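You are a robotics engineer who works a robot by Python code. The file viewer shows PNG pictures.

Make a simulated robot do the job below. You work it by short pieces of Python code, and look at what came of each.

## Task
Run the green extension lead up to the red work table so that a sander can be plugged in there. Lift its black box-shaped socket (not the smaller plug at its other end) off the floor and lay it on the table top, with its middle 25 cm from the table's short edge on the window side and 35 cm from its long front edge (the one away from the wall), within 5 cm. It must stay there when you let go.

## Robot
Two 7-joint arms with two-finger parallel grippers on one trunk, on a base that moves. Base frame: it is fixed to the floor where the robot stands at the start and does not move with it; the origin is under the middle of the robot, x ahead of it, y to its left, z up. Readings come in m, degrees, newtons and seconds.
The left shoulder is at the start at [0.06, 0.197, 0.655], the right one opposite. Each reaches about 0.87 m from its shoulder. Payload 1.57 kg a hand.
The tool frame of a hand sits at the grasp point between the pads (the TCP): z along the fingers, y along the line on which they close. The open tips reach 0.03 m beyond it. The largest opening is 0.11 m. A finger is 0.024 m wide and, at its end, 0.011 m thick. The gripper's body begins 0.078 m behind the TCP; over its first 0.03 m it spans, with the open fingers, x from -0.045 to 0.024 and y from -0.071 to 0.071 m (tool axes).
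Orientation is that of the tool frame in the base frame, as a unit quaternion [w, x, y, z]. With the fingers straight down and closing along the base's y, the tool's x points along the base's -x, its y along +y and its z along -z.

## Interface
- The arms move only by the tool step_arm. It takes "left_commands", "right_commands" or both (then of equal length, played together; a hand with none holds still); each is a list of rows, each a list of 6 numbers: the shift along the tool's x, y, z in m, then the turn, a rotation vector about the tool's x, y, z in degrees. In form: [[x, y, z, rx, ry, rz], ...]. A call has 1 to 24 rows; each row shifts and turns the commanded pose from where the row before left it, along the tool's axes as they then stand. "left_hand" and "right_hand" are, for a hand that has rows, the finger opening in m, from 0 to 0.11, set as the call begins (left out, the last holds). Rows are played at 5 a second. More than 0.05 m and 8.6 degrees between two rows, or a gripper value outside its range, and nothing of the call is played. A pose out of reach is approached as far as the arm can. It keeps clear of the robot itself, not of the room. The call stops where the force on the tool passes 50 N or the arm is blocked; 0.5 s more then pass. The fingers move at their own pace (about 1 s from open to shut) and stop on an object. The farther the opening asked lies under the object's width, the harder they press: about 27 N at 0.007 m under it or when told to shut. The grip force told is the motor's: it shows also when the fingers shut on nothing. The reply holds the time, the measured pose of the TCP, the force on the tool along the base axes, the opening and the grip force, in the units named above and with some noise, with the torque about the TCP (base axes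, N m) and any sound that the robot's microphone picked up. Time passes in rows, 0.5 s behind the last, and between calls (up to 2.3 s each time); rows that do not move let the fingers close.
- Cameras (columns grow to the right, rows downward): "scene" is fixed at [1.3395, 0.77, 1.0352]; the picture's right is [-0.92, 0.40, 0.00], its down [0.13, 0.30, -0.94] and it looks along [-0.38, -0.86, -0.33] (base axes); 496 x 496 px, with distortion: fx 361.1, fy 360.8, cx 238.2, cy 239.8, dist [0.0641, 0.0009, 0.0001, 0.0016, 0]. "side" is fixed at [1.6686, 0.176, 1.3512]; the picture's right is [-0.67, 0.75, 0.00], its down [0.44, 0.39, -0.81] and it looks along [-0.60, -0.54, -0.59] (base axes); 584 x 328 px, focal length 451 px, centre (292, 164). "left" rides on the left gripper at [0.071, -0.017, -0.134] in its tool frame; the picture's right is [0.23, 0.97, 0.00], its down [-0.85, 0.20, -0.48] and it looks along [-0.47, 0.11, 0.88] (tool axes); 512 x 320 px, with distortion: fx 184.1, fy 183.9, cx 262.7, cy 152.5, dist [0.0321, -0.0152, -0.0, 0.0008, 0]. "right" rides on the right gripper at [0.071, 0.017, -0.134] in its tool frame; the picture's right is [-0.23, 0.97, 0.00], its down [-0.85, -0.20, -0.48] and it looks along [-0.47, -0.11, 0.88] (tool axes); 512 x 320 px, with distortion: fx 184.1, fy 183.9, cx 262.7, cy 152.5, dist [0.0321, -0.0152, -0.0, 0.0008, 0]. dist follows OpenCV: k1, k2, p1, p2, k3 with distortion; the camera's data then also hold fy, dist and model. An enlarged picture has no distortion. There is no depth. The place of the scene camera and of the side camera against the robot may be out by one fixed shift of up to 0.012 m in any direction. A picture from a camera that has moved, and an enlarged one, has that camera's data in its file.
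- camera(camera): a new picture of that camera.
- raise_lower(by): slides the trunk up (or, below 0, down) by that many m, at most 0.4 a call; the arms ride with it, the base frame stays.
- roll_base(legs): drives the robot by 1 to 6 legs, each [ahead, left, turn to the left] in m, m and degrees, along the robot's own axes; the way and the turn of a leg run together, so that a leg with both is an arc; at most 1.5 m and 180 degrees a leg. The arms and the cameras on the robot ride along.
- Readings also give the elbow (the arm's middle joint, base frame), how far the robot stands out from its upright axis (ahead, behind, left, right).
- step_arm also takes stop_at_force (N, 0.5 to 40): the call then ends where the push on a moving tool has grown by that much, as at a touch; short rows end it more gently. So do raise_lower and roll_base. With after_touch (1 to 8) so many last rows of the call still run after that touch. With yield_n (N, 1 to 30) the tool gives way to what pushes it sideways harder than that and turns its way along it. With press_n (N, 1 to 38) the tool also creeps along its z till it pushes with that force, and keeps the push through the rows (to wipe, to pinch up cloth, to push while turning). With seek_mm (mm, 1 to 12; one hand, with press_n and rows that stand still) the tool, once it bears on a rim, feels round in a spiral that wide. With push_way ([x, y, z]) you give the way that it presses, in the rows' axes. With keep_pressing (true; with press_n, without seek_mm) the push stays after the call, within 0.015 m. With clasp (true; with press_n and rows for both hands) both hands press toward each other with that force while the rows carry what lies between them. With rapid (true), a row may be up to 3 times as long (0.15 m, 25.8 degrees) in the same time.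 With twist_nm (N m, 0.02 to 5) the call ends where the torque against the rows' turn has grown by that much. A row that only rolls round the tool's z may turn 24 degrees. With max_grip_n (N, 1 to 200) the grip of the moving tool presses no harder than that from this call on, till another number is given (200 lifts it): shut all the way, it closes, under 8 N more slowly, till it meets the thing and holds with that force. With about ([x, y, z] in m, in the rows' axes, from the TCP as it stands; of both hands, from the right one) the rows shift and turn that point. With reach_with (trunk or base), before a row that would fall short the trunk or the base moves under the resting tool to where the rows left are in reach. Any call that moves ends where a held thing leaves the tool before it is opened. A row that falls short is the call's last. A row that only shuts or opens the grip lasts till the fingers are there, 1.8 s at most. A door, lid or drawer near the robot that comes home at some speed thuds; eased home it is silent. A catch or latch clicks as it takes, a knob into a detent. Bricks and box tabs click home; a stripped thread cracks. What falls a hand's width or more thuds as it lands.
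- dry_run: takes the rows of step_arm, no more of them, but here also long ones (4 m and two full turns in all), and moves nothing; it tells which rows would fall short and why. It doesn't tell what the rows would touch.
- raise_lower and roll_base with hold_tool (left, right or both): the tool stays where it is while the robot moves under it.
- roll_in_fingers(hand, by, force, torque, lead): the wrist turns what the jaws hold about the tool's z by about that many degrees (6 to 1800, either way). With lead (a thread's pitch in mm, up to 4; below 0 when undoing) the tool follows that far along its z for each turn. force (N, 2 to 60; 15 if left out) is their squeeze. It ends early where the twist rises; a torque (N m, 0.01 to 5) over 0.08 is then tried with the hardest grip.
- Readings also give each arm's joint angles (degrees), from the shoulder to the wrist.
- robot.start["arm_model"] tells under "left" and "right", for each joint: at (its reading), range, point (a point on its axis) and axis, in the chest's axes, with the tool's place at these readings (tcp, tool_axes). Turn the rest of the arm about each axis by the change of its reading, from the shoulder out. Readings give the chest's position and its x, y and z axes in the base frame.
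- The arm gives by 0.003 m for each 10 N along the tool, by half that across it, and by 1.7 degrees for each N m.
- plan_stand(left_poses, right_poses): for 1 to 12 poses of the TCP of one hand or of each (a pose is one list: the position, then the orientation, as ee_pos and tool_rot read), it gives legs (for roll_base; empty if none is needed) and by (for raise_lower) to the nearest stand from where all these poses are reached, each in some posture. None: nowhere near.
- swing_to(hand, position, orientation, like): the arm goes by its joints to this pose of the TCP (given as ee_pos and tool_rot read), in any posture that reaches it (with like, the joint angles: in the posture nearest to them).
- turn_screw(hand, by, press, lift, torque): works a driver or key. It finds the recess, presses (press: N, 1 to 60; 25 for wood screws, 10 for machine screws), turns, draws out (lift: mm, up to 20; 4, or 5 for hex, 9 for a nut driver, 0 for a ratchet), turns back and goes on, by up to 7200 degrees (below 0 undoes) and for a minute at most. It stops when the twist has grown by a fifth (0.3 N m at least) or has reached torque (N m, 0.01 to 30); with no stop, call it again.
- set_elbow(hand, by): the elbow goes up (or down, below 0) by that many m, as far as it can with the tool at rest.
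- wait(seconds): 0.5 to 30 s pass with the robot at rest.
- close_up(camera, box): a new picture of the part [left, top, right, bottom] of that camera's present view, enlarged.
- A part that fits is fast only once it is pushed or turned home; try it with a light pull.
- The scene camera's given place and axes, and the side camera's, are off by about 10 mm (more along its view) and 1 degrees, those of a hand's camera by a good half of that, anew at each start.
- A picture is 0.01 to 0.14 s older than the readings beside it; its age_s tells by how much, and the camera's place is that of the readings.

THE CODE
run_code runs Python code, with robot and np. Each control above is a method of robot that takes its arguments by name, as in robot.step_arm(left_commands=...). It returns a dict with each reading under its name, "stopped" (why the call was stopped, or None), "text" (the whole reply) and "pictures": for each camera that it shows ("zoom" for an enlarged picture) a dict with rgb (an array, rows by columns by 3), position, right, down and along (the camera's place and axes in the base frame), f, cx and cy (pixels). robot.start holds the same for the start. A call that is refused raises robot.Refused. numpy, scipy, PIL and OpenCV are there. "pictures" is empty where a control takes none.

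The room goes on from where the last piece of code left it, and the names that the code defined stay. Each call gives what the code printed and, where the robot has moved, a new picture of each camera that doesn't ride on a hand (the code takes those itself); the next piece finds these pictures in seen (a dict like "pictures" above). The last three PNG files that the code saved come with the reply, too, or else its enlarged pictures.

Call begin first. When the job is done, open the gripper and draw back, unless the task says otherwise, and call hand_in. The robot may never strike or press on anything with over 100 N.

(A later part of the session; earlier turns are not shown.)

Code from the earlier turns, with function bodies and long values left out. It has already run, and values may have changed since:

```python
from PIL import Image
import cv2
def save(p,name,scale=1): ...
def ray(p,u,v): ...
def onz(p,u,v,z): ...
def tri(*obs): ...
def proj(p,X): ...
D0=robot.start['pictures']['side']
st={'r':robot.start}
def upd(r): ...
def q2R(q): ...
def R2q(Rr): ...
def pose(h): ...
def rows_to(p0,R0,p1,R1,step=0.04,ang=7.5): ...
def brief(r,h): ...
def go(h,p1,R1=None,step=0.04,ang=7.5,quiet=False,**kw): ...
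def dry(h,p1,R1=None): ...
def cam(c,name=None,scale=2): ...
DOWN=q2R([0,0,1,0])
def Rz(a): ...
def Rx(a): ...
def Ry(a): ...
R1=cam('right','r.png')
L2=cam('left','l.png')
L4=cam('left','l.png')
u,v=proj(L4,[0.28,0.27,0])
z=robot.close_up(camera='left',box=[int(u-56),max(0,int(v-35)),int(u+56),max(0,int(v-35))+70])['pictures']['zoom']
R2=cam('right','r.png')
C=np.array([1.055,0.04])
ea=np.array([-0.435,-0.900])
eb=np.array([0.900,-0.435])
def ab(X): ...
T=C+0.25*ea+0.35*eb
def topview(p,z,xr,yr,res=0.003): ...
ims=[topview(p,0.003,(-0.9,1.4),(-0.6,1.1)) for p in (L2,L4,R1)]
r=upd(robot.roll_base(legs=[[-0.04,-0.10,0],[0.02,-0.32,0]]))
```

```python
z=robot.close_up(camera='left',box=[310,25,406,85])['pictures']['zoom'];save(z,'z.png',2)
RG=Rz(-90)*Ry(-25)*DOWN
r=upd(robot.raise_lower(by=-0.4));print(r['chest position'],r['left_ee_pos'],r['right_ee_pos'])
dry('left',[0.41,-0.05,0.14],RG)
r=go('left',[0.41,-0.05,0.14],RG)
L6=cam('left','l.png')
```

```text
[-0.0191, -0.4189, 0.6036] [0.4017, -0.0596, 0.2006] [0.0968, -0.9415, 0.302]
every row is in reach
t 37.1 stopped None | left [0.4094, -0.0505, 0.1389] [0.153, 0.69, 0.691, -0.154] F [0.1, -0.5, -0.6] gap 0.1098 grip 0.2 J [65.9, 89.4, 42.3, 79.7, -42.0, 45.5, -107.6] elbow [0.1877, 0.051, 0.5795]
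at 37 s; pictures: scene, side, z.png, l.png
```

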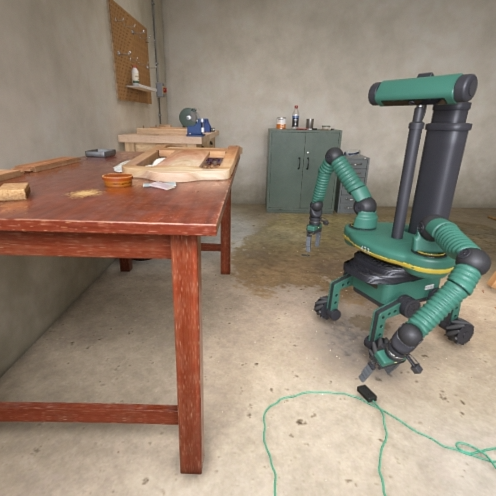

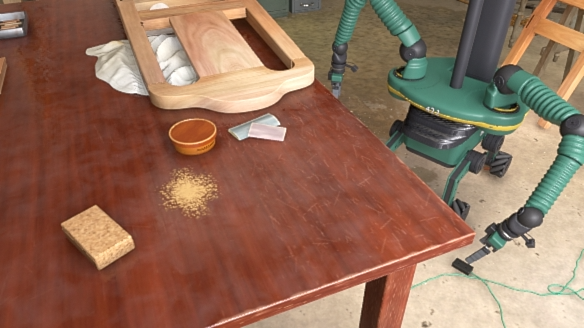

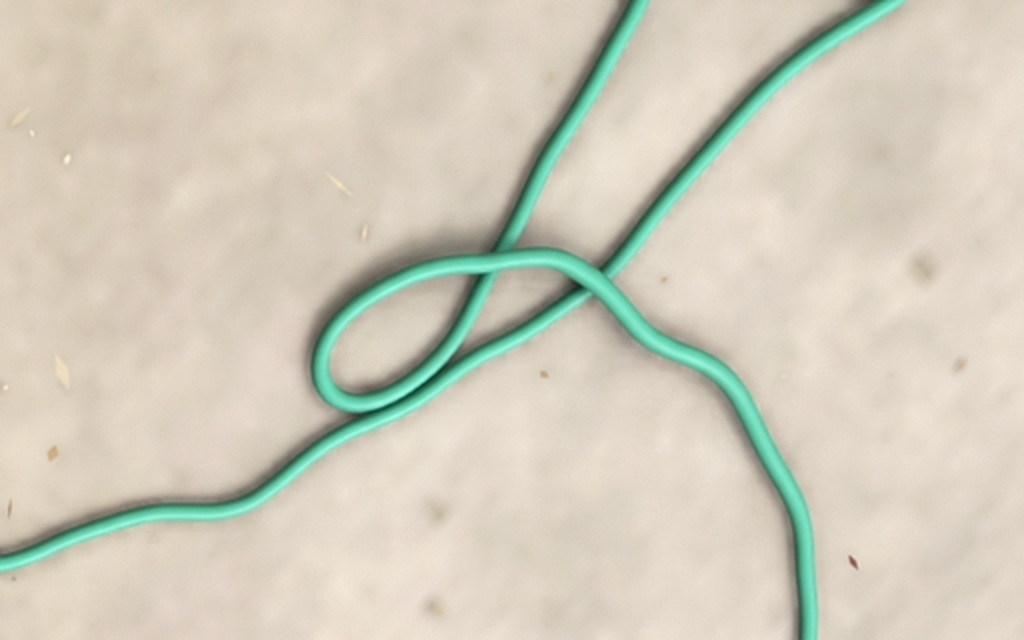

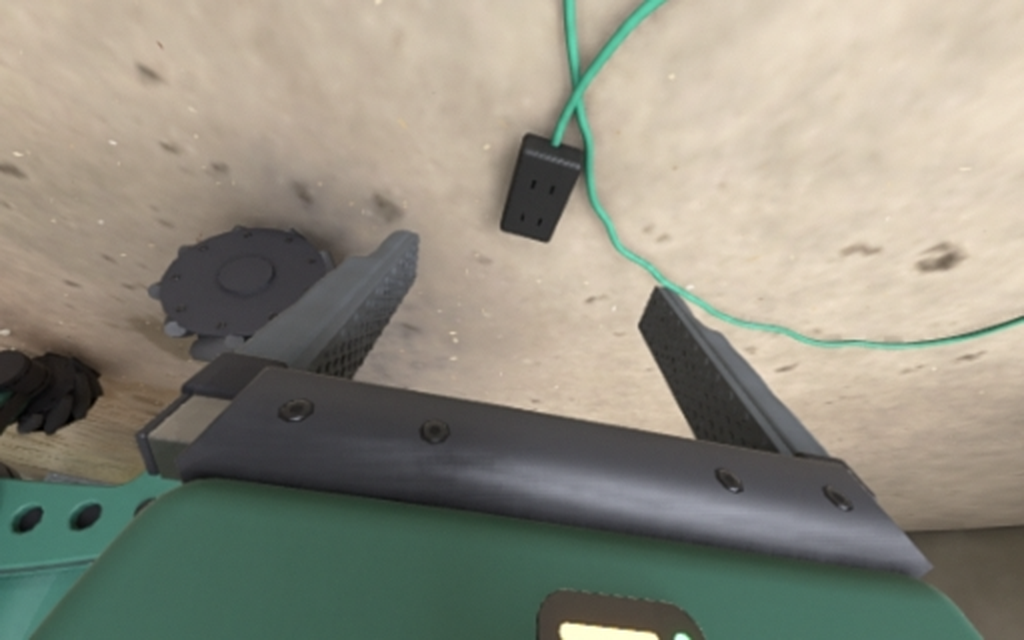

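```python
Z6=robot.close_up(camera='left',box=[215,55,327,125])['pictures']['zoom'];save(Z6,'z.png',2)
r=go('left',[0.41,-0.09,0.10],Rz(-90)*Ry(-5)*DOWN)
L7=cam('left','l.png')
u,v=proj(L7,[0.41,-0.088,0.02]);print(u,v)
Z7=robot.close_up(camera='left',box=[int(u-80),int(v-50),int(u+80),int(v+50)])['pictures']['zoom'];save(Z7,'z2.png',2)
```

```text
t 38.2 stopped None | left [0.4107, -0.0905, 0.1011] [0.034, 0.705, 0.708, -0.03] F [0.2, -0.1, 0.8] gap 0.1098 grip 0.0 J [39.7, 79.2, 19.5, 93.4, -54.3, 18.2, -71.9] elbow [0.2881, -0.0329, 0.6295]
264.0325326747717 112.63444415534155
at 38 s; pictures: scene, side, z.png, l.png, z2.png
```

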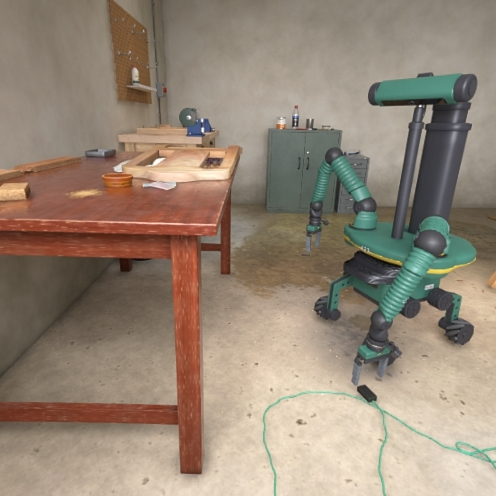

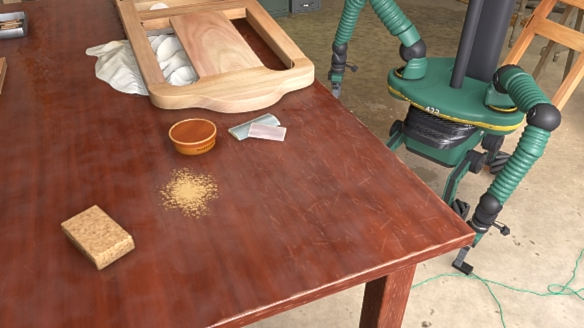

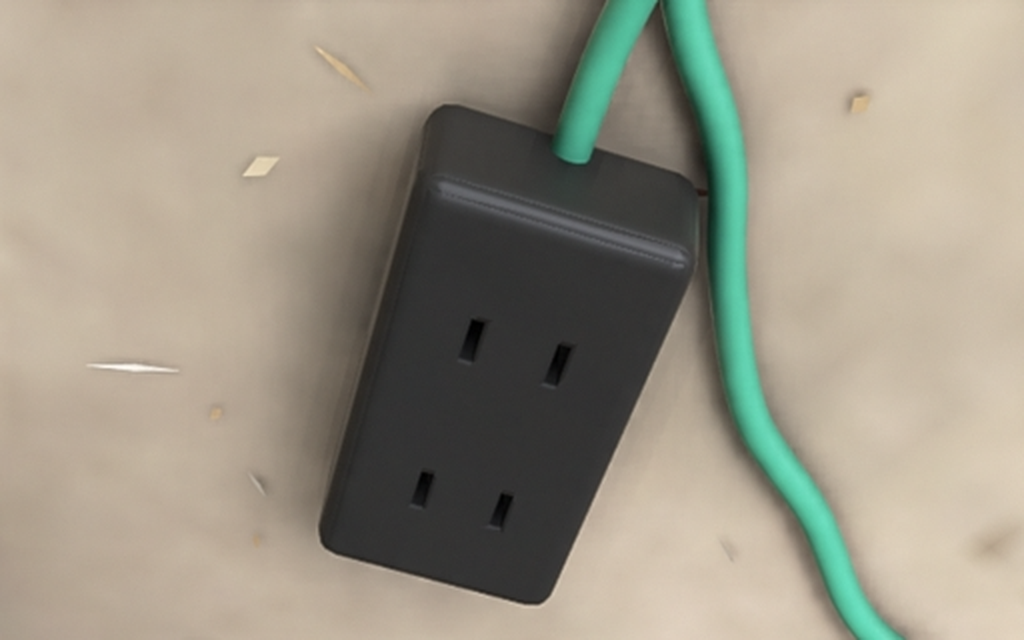

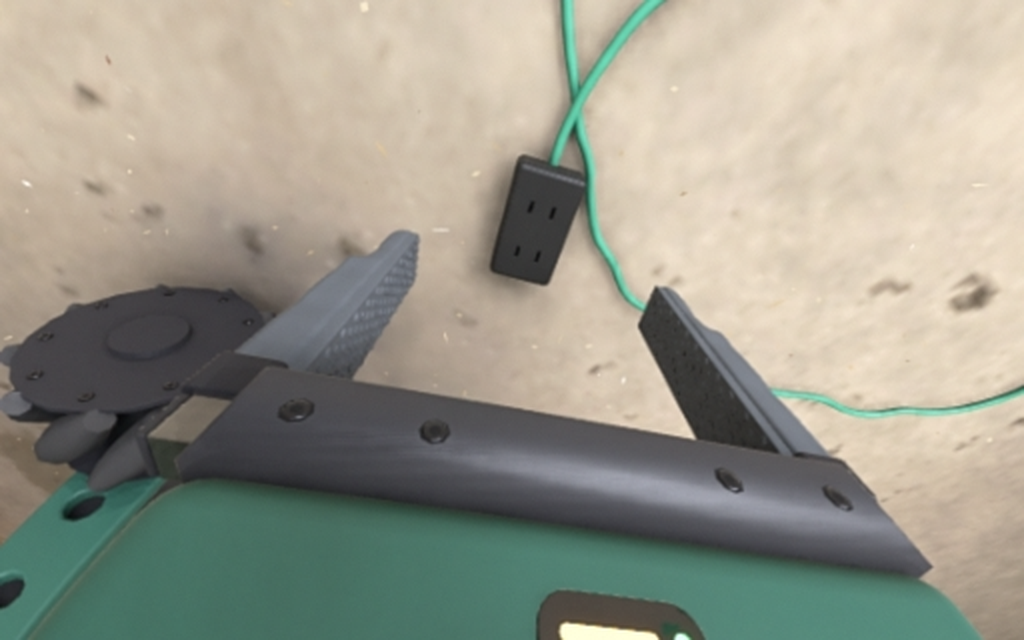

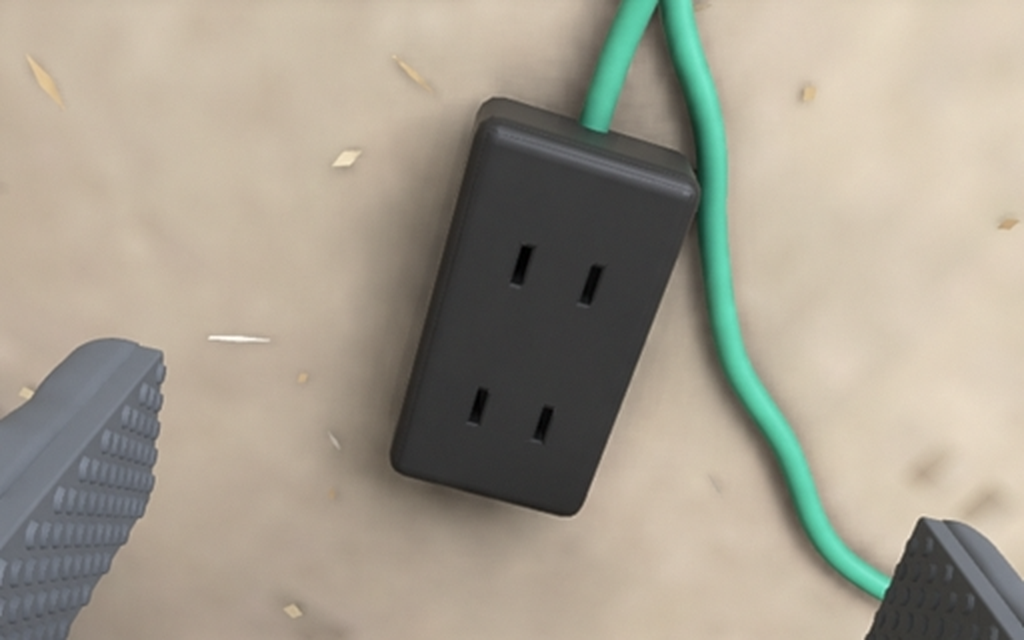

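```python
a6=[(473,340),(558,364),(423,489),(501,511),(261,166),(860,103)]
a7=[(523,265),(592,285),(479,406),(543,424),(346,158),(808,93)]
for a,b in zip(a6,a7): print(tri((Z6,a[0]/2,a[1]/2),(Z7,b[0]/2,b[1]/2)))
for z in (0.02,0.024,0.028):
    P=np.array([onz(Z7,b[0]/2,b[1]/2,z) for b in a7[:4]]);d=(P[2]+P[3]-P[0]-P[1])/2
    print(z,P.mean(0),np.degrees(np.arctan2(d[1],d[0])),[onz(Z7,u/2,v/2,z) for u,v in [(480,118),(704,182),(388,470),(578,520)]])
print([onz(Z7,u/2,v/2,0.003) for u,v in [(712,180),(715,260),(735,360),(790,460),(830,545)]])
```

```text
(array([ 0.4092, -0.0755,  0.0245]), [0.0003018423983878181, 0.0003018423983877499])
(array([ 0.422 , -0.0762,  0.0242]), [0.00025574624353953815, 0.0002557462435393918])
(array([ 0.4077, -0.1039,  0.0245]), [0.0003564789425643236, 0.00035647894256426766])
(array([ 0.4204, -0.1047,  0.0244]), [0.0003746155566185665, 0.0003746155566183333])
(array([ 0.3742, -0.0708,  0.0027]), [0.00043864603975353597, 0.00043864603975356595])
(array([ 0.4535, -0.0403,  0.0016]), [0.00042402528158187107, 0.0004240252815818423])
0.02 [ 0.4149 -0.0919  0.02  ] -93.27155026280866 [array([ 0.3962, -0.0542,  0.02  ]), array([ 0.4361, -0.0554,  0.02  ]), array([ 0.393, -0.124,  0.02 ]), array([ 0.4329, -0.1262,  0.02  ])]
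0.024 [ 0.4145 -0.0902  0.024 ] -93.2715502628086 [array([ 0.3961, -0.0533,  0.024 ]), array([ 0.4353, -0.0545,  0.024 ]), array([ 0.393 , -0.1218,  0.024 ]), array([ 0.4322, -0.1239,  0.024 ])]
0.028 [ 0.4141 -0.0886  0.028 ] -93.27155026280867 [array([ 0.3961, -0.0524,  0.028 ]), array([ 0.4345, -0.0536,  0.028 ]), array([ 0.393 , -0.1196,  0.028 ]), array([ 0.4314, -0.1216,  0.028 ])]
[array([ 0.441 , -0.0586,  0.003 ]), array([ 0.4465, -0.0729,  0.003 ]), array([ 0.4572, -0.0917,  0.003 ]), array([ 0.4762, -0.1106,  0.003 ]), array([ 0.4926, -0.1286,  0.003 ])]
at 38 s; pictures: none, as the robot has not moved
```

```python
TILT=22
RG=Rz(-92.8)*Ry(-TILT)*DOWN
G=np.array([0.4143,-0.082,0.037])
r=go('left',G+[0,0.005,0.045],RG,left_hand=0.058,step=0.02,ang=4)
r=upd(robot.wait(seconds=0.5))
L8=cam('left','l.png')
r=go('left',G+[0,0,0.012],RG,step=0.01,stop_at_force=5)
L9=cam('left','l2.png')
z=robot.close_up(camera='scene',box=[325,350,410,435])['pictures']['zoom'];save(z,'z.png',2)
```

```text
t 39.6 stopped None | left [0.4139, -0.0773, 0.0823] [0.13, 0.711, 0.676, -0.14] F [0.7, 0.3, -0.5] gap 0.0581 grip 0.0 J [59.2, 96.2, 39.0, 74.3, -45.9, 40.7, -106.0] elbow [0.2157, 0.0264, 0.5422]
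t 41.8 stopped None | left [0.4144, -0.081, 0.0484] [0.128, 0.712, 0.677, -0.137] F [0.1, 0.5, -0.4] gap 0.0581 grip 0.1 J [57.2, 101.5, 38.5, 68.1, -46.0, 40.1, -108.1] elbow [0.2205, 0.016, 0.5175]
at 42 s; pictures: scene, side, l.png, l2.png, z.png
```

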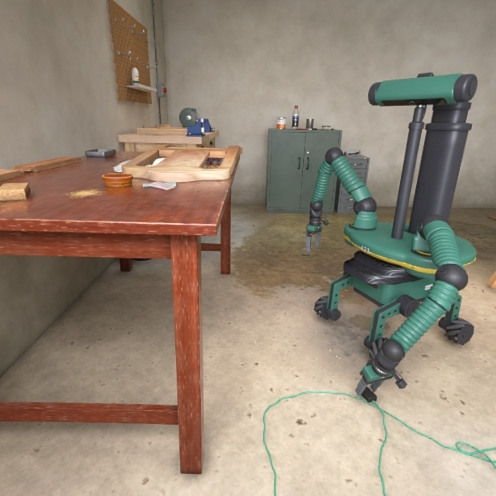

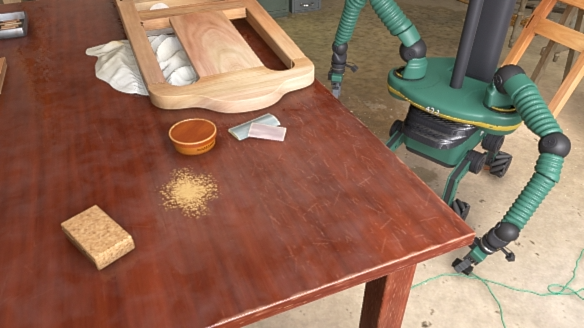

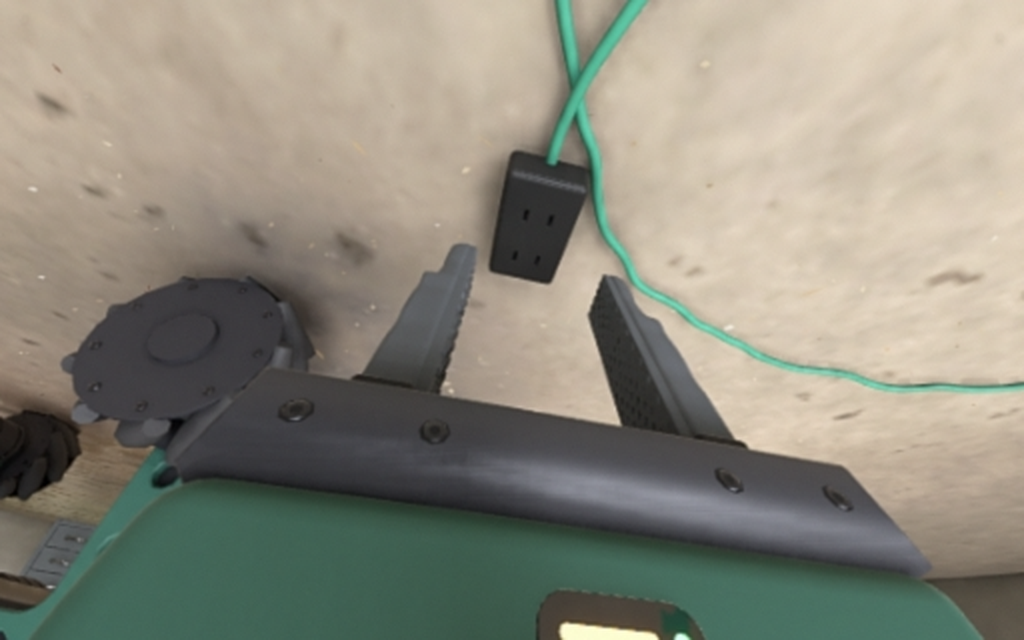

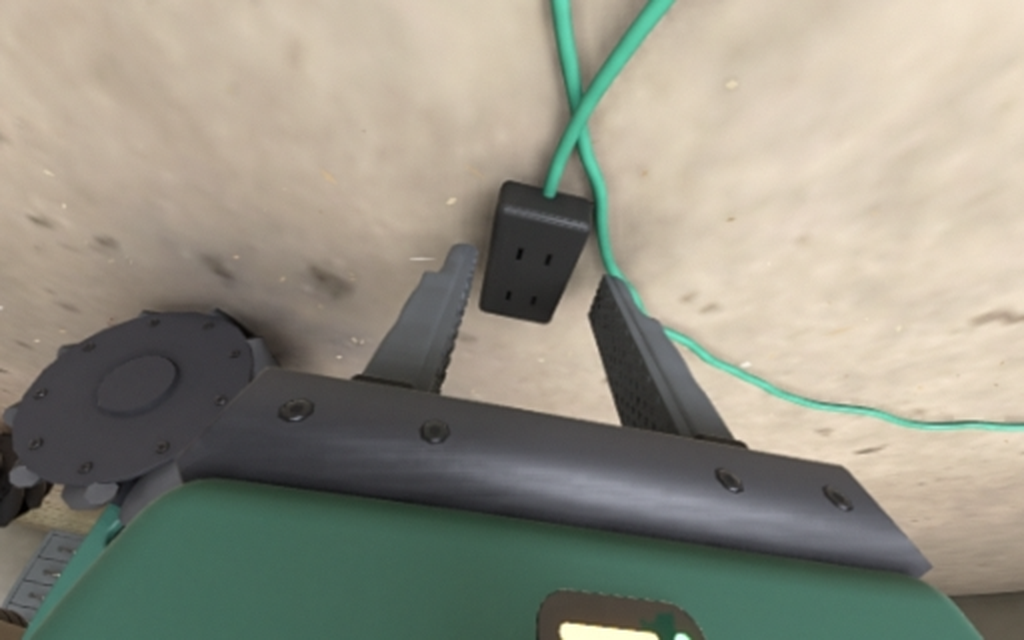

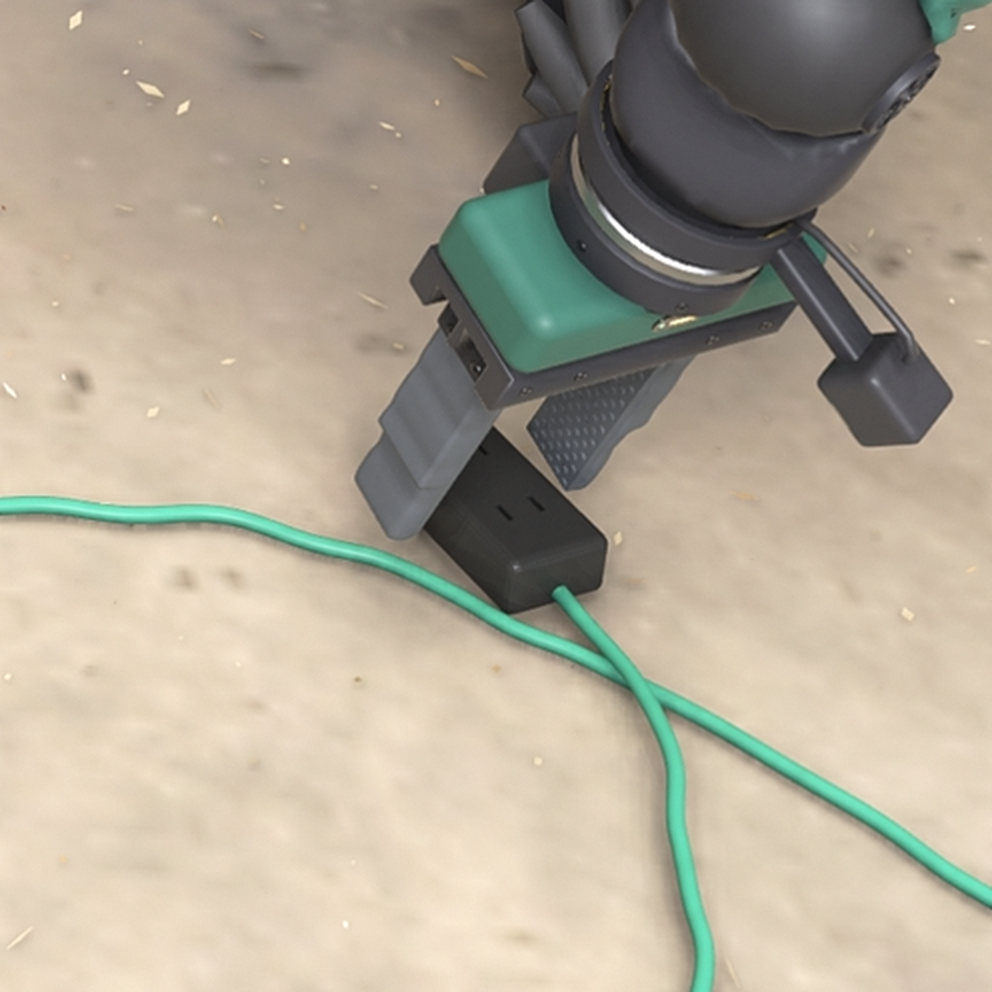

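```python
r=go('left',G+[0,0,-0.001],RG,step=0.005,stop_at_force=4)
r=upd(robot.step_arm(left_commands=[[0]*6]*5,left_hand=0.0));brief(r,'left')
Pg,Rg=pose('left')
L10=cam('left','l.png')
if 0.033<r['left_finger_gap']<0.044:
    r=go('left',Pg+[0,0.0,0.10],RG,step=0.015)
L11=cam('left','l2.png')
z=robot.close_up(camera='scene',box=[305,320,425,440])['pictures']['zoom'];save(z,'z.png',2)
```

```text
t 43.2 stopped stopped in row 3 (left hand): the force on the tool changed by as much as was asked; the commanded pose now lies on the row's line, as far along as the tool got | left [0.4145, -0.0827, 0.0384] [0.132, 0.713, 0.675, -0.136] F [-0.6, 0.5, 2.2] gap 0.0577 grip 0.0 J [56.9, 103.4, 38.6, 66.1, -45.9, 39.8, -109.4] elbow [0.2191, 0.0145, 0.5039]
t 44.6 stopped None | left [0.4145, -0.0824, 0.0381] [0.131, 0.712, 0.676, -0.138] F [-1.3, -0.5, 0.1] gap 0.0389 grip 26.8 J [56.8, 103.6, 38.7, 65.6, -45.7, 40.3, -109.5] elbow [0.2226, 0.0135, 0.5041]
t 46.4 stopped None | left [0.4151, -0.0808, 0.1372] [0.131, 0.712, 0.676, -0.138] F [-0.2, -0.8, 0.3] gap 0.0389 grip 27.0 J [60.7, 86.4, 39.3, 84.9, -43.7, 39.8, -102.6] elbow [0.2124, 0.0348, 0.5976]
at 46 s; pictures: scene, side, l.png, l2.png, z.png
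```

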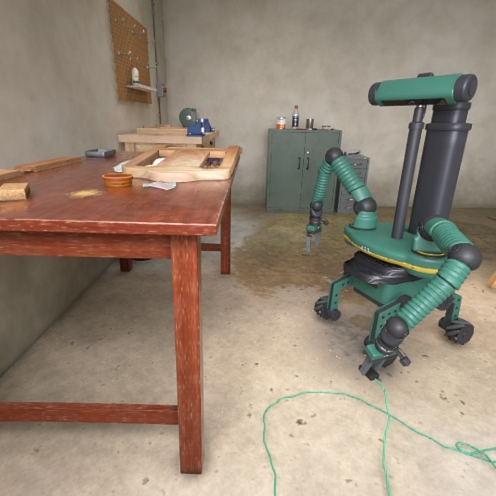

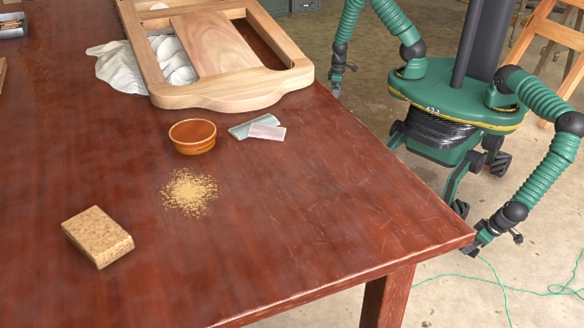

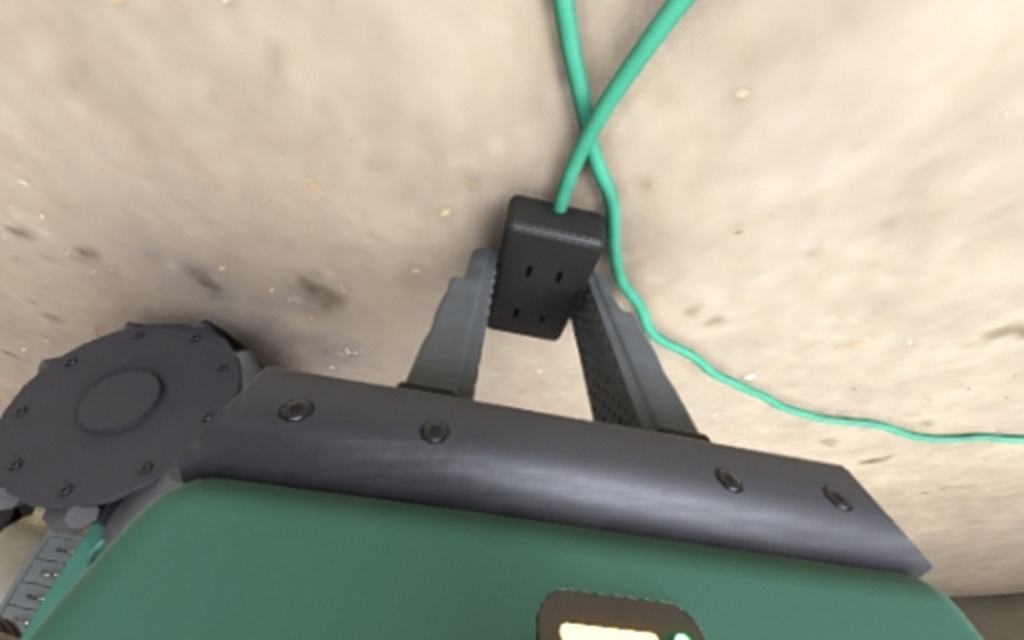

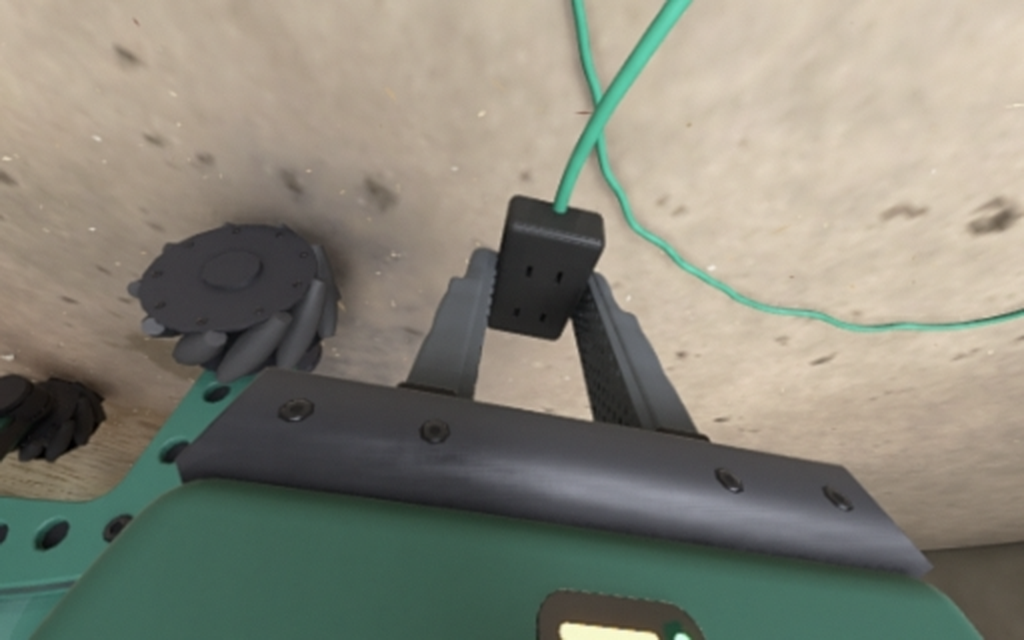

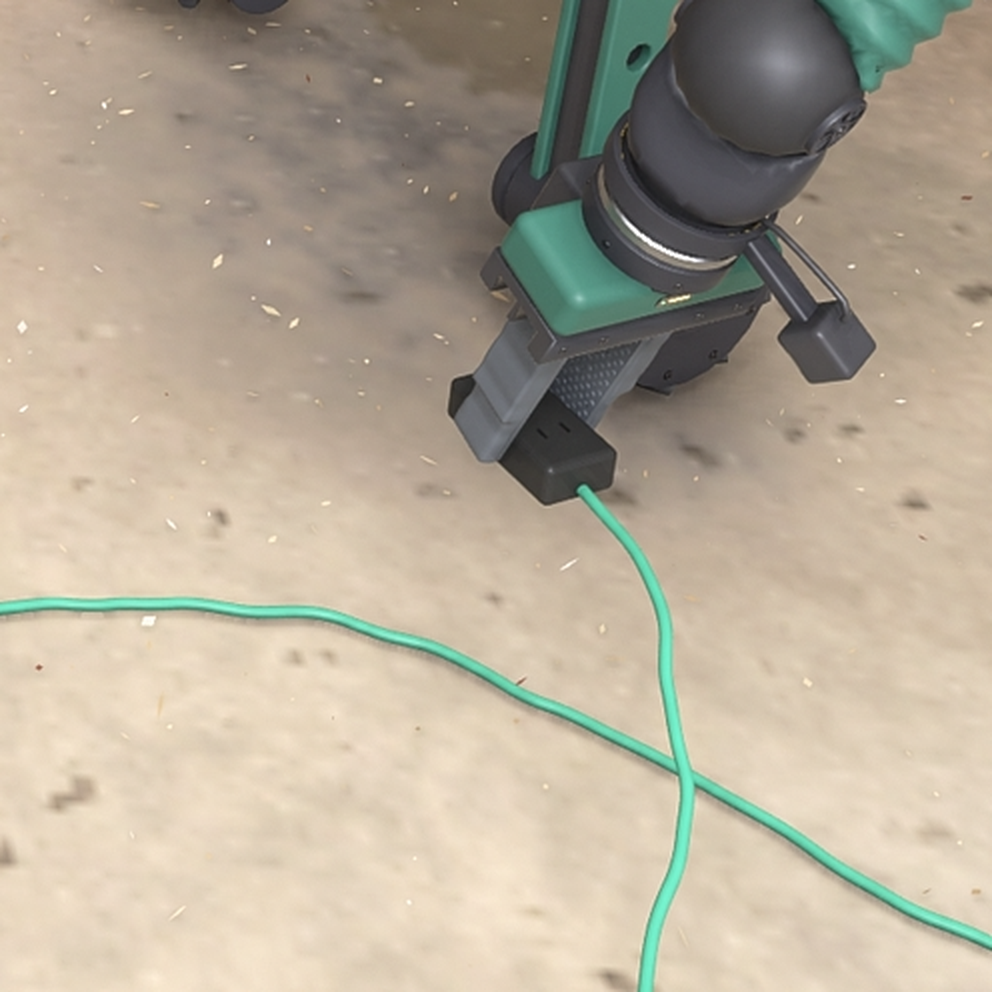

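```python
r=go('left',[0.46,0.0,0.28],Rz(-60)*Ry(-TILT)*DOWN,step=0.02,ang=4)
r=upd(robot.raise_lower(by=0.35));brief(r,'left')
r=go('left',[0.50,0.02,0.66],Rz(-20)*Ry(-TILT)*DOWN,step=0.02,ang=4)
r=upd(robot.raise_lower(by=0.33));brief(r,'left');print(r['chest position'])
L12=cam('left','l.png')
```

```text
t 48.6 stopped None | left [0.4585, 0.0002, 0.2794] [0.17, 0.487, 0.851, -0.096] F [0.2, 0.5, -0.3] gap 0.039 grip 26.9 J [70.0, 68.8, 45.2, 89.6, -31.0, 41.2, -81.2] elbow [0.1668, 0.0516, 0.694]
t 53.4 stopped None | left [0.4593, 0.0006, 0.6287] [0.17, 0.488, 0.851, -0.096] F [-0.9, 0.8, -0.9] gap 0.039 grip 26.4 J [70.1, 68.1, 45.2, 89.9, -30.4, 41.5, -81.6] elbow [0.1636, 0.0463, 1.0424]
t 55.9 stopped None | left [0.5009, 0.0189, 0.6611] [0.187, 0.171, 0.967, -0.033] F [-0.4, 0.5, -0.4] gap 0.039 grip 27.2 J [60.7, 55.9, 33.6, 95.8, -19.9, 23.8, -45.2] elbow [0.1913, 0.0087, 1.0989]
t 60.5 stopped None | left [0.5011, 0.0192, 0.9898] [0.187, 0.171, 0.967, -0.034] F [0.2, -0.1, -0.8] gap 0.039 grip 27.3 J [61.2, 56.7, 34.2, 95.7, -21.7, 23.7, -44.0] elbow [0.191, 0.0087, 1.4283]
[-0.0184, -0.419, 1.2818]
at 61 s; pictures: scene, side, l.png
```

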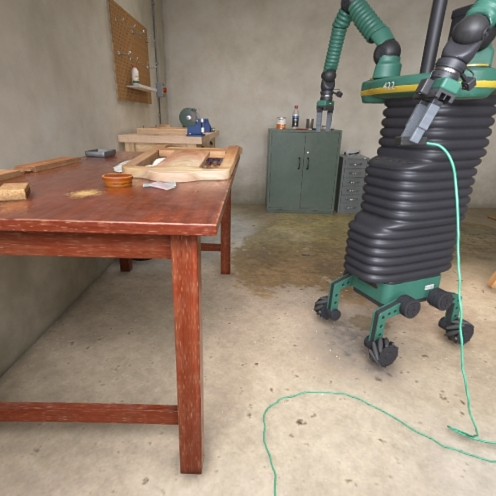

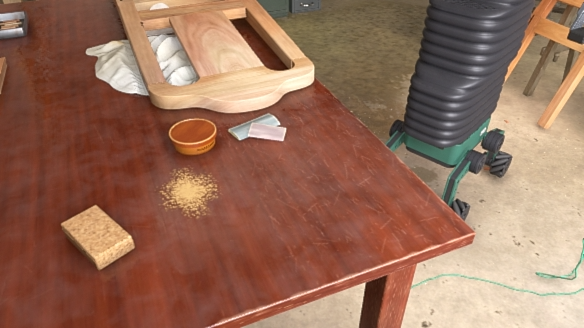

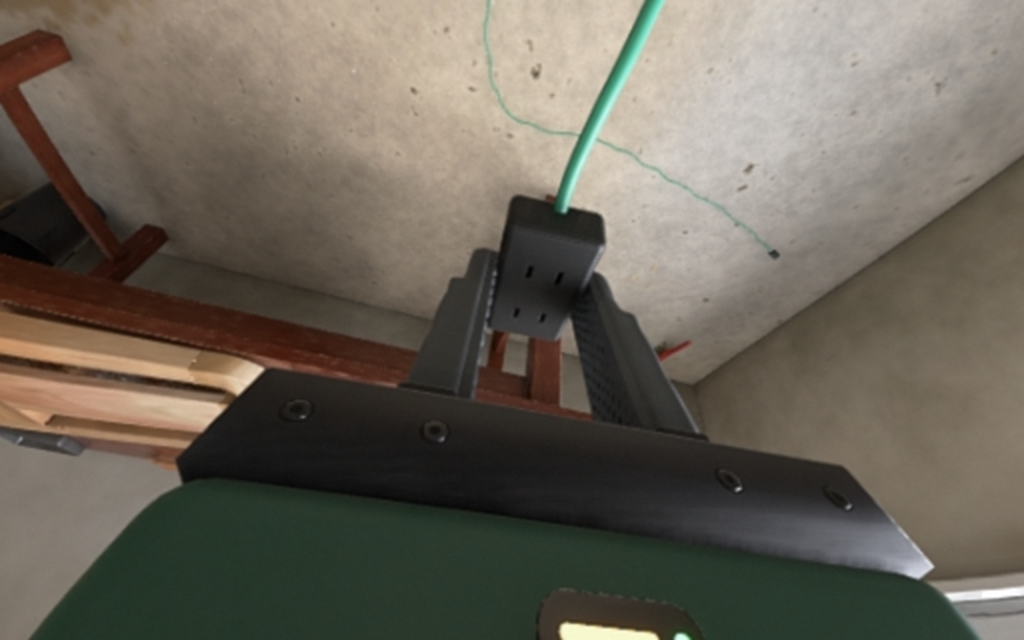

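```python
z=robot.close_up(camera='scene',box=[410,385,496,471])['pictures']['zoom'];save(z,'z.png',2)
def drive_to(x,y,th,**kw):
    x0,y0,t0=st['r']['robot x, y, heading']
    dth=th-t0
    d=Rz(-(t0+dth/2)).apply([x-x0,y-y0,0])
    k=1 if abs(dth)<1e-3 else (np.radians(dth)/2)/np.sin(np.radians(dth)/2)
    r=upd(robot.roll_base(legs=[[float(d[0]*k),float(d[1]*k),float(dth)]],**kw));print(r['robot x, y, heading'],r['stands out'],r['stopped']);return r
r=drive_to(0.25,-0.47,-15);brief(r,'left')
z=robot.close_up(camera='scene',box=[296,296,496,496])['pictures']['zoom'];save(z,'z2.png',2)
```

```text
[0.2532, -0.4736, -15.0] [0.551, 0.327, 0.525, 0.57] None
t 63.3 stopped None | left [0.8675, -0.177, 0.9909] [0.181, 0.294, 0.937, -0.057] F [-0.7, -0.8, -1.5] gap 0.039 grip 26.3 J [61.2, 56.5, 34.3, 95.8, -21.7, 23.7, -44.0] elbow [0.5627, -0.1085, 1.4278]
at 64 s; pictures: scene, side, z.png, z2.png
```

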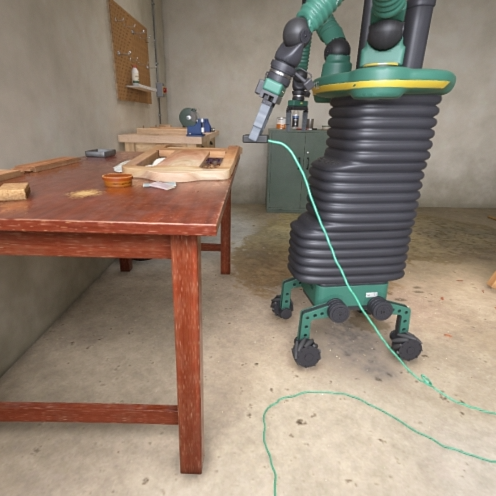

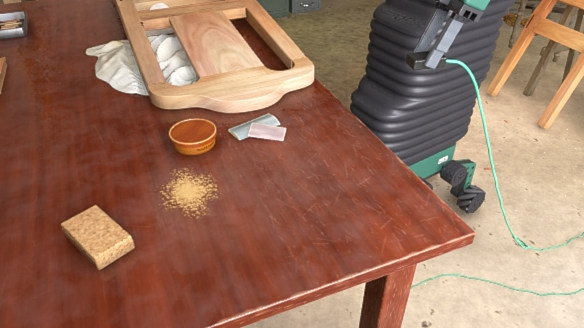

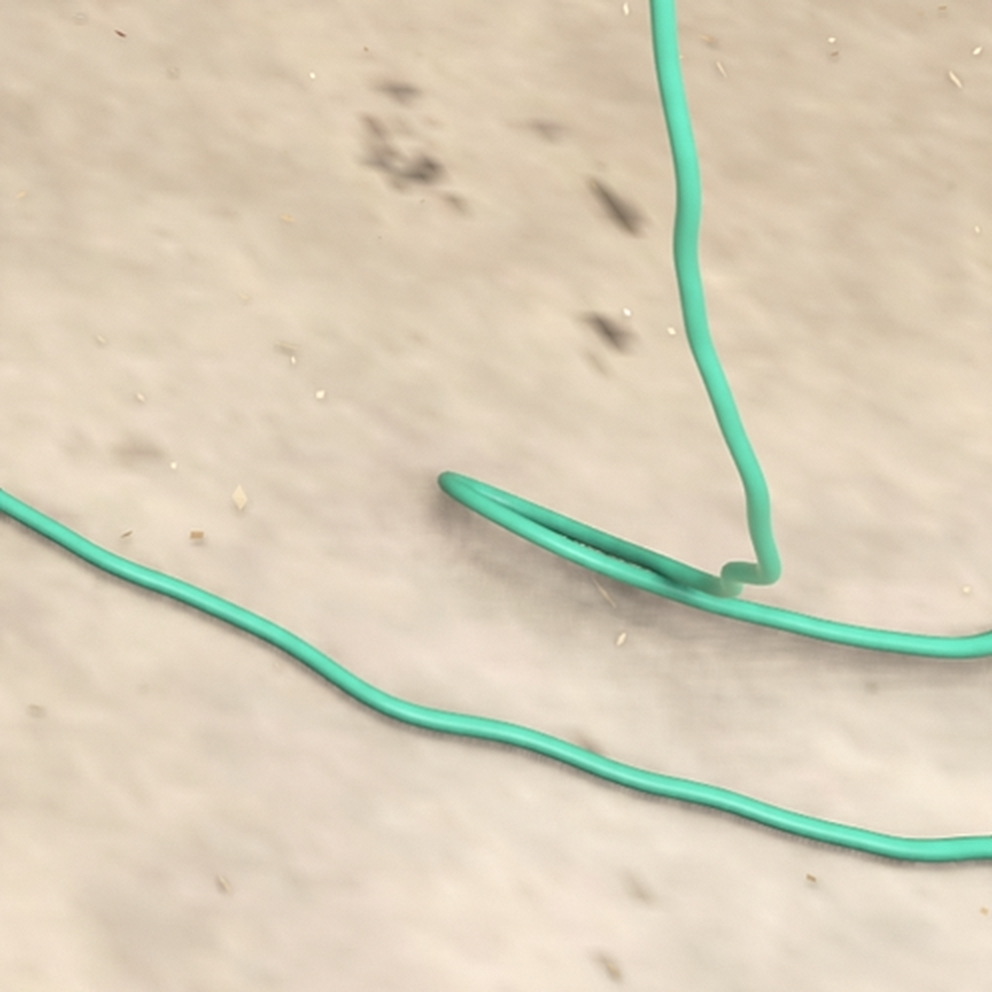

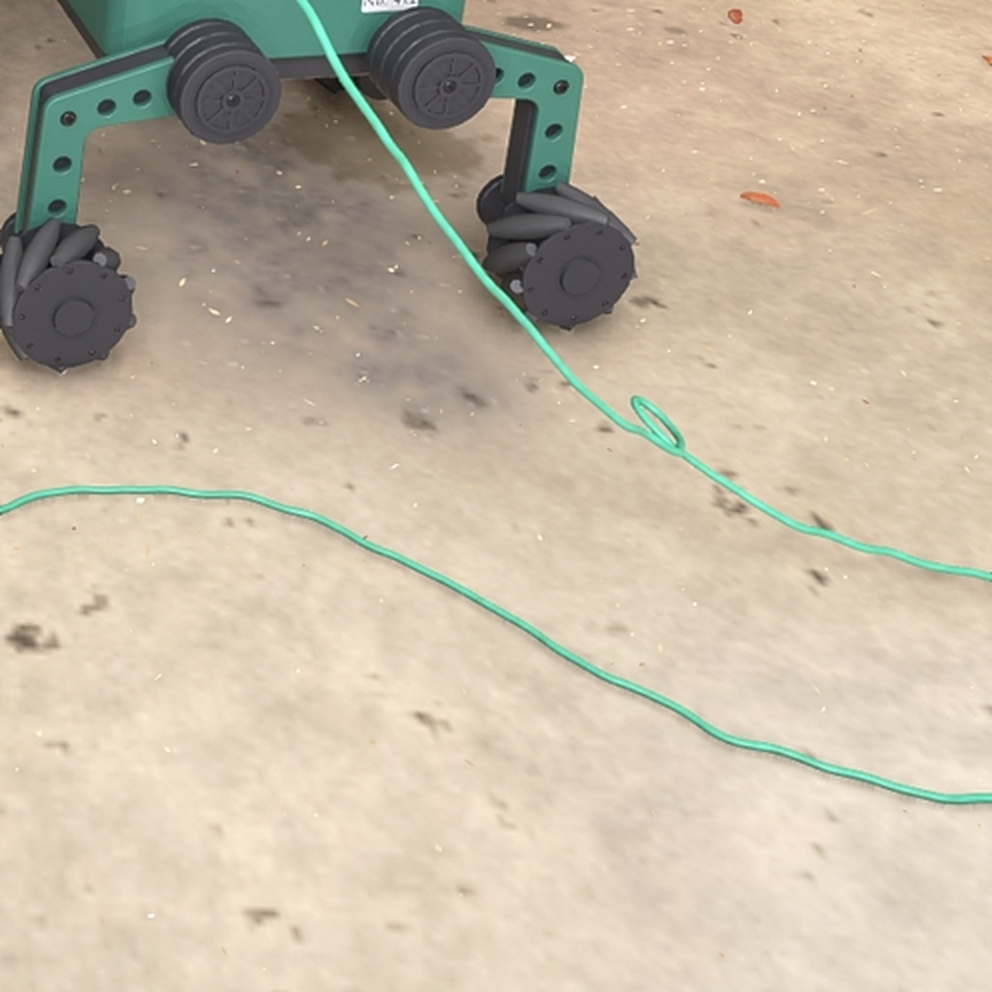

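```python
r=drive_to(0.445,-0.445,-25.8);brief(r,'left');brief(r,'right')
L13=cam('left','l.png');R13=cam('right','r.png')
```

```text
[0.4436, -0.4393, -26.1] [0.551, 0.324, 0.528, 0.569] None
t 67.3 stopped None | left [1.1047, -0.2698, 0.99] [0.174, 0.382, 0.904, -0.075] F [-0.5, 0.1, -1.6] gap 0.039 grip 27.1 J [61.3, 56.5, 34.3, 95.8, -21.7, 23.7, -44.0] elbow [0.817, -0.1433, 1.4317]
t 67.3 stopped None | right [0.3228, -0.9593, 0.9831] [0.002, 0.681, 0.733, -0.001] F [0.4, 0.3, 0.6] gap 0.1101 grip 0.0 J [72.5, 36.4, -8.1, 128.3, 18.2, 16.2, -36.6] elbow [0.3756, -0.8512, 1.5139]
at 68 s; pictures: scene, side, l.png, r.png
```

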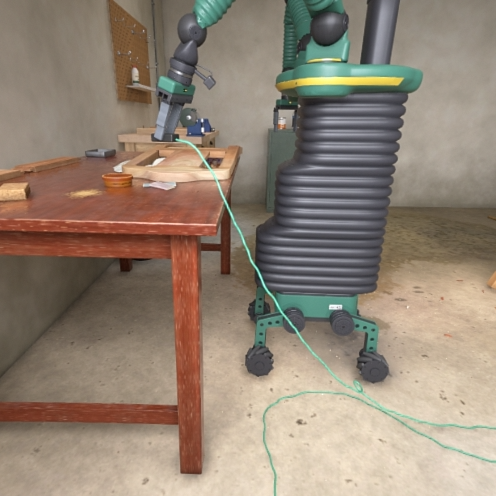

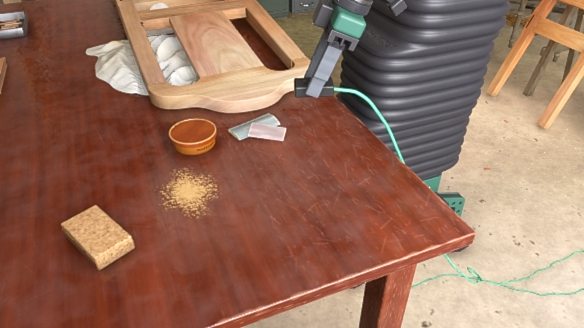

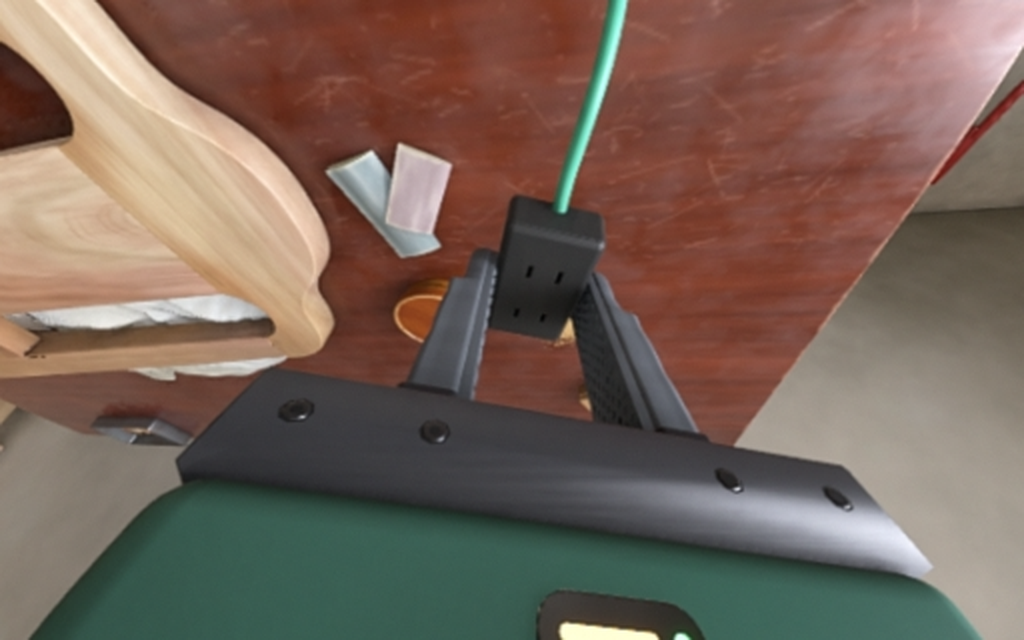

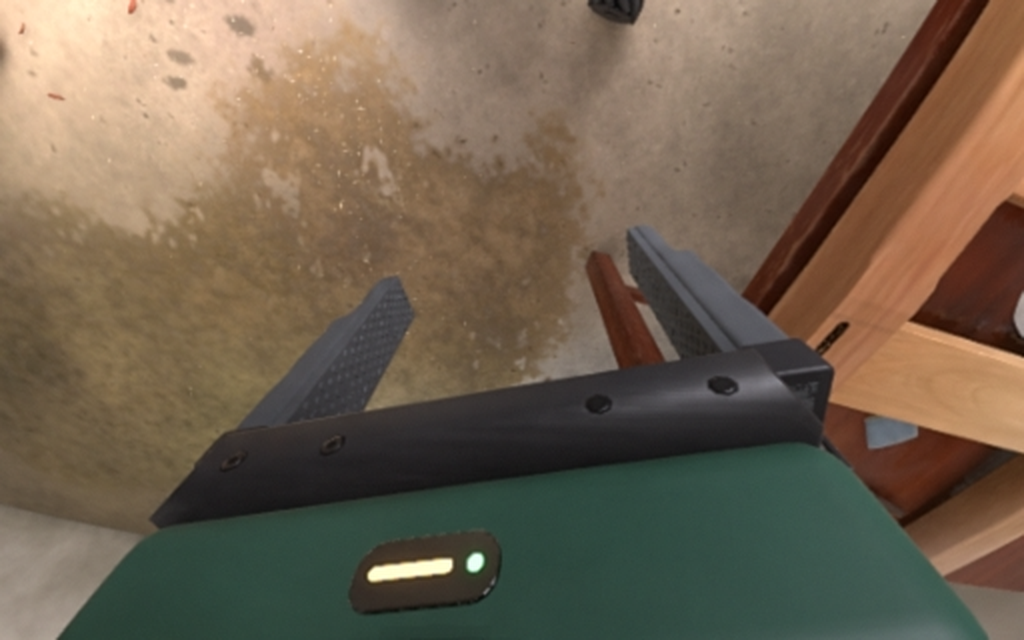

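```python
r=upd(robot.raise_lower(by=0.15));brief(r,'left')
r=go('left',[1.14,-0.24,1.15],Rz(-25.8)*Ry(0)*DOWN,step=0.02,ang=4)
r=upd(robot.wait(seconds=0.5))
L14=cam('left','l.png')
r=go('left',[1.12,-0.25,1.03],Rz(-25.8)*Ry(5)*DOWN,step=0.02,ang=4)
r=upd(robot.wait(seconds=0.5))
L15=cam('left','l2.png')
```

```text
t 70.5 stopped None | left [1.1041, -0.2715, 1.1409] [0.175, 0.383, 0.904, -0.075] F [0.3, 0.3, -1.7] gap 0.039 grip 26.9 J [61.3, 56.7, 34.4, 95.6, -22.0, 23.7, -43.7] elbow [0.8199, -0.1456, 1.5792]
t 72.8 stopped None | left [1.1397, -0.2386, 1.1511] [0.002, 0.223, 0.975, 0.003] F [0.5, 0.0, -0.3] gap 0.039 grip 26.7 J [40.8, 62.1, 17.9, 66.6, -19.9, 54.0, -20.0] elbow [0.8656, -0.2268, 1.5479]
t 75.5 stopped None | left [1.1202, -0.2473, 1.0311] [-0.044, 0.222, 0.974, 0.005] F [-0.4, 0.1, -0.6] gap 0.039 grip 26.4 J [36.5, 78.2, 14.2, 57.4, -20.9, 51.2, -18.5] elbow [0.8892, -0.2396, 1.4645]
at 76 s; pictures: scene, side, l.png, l2.png
```

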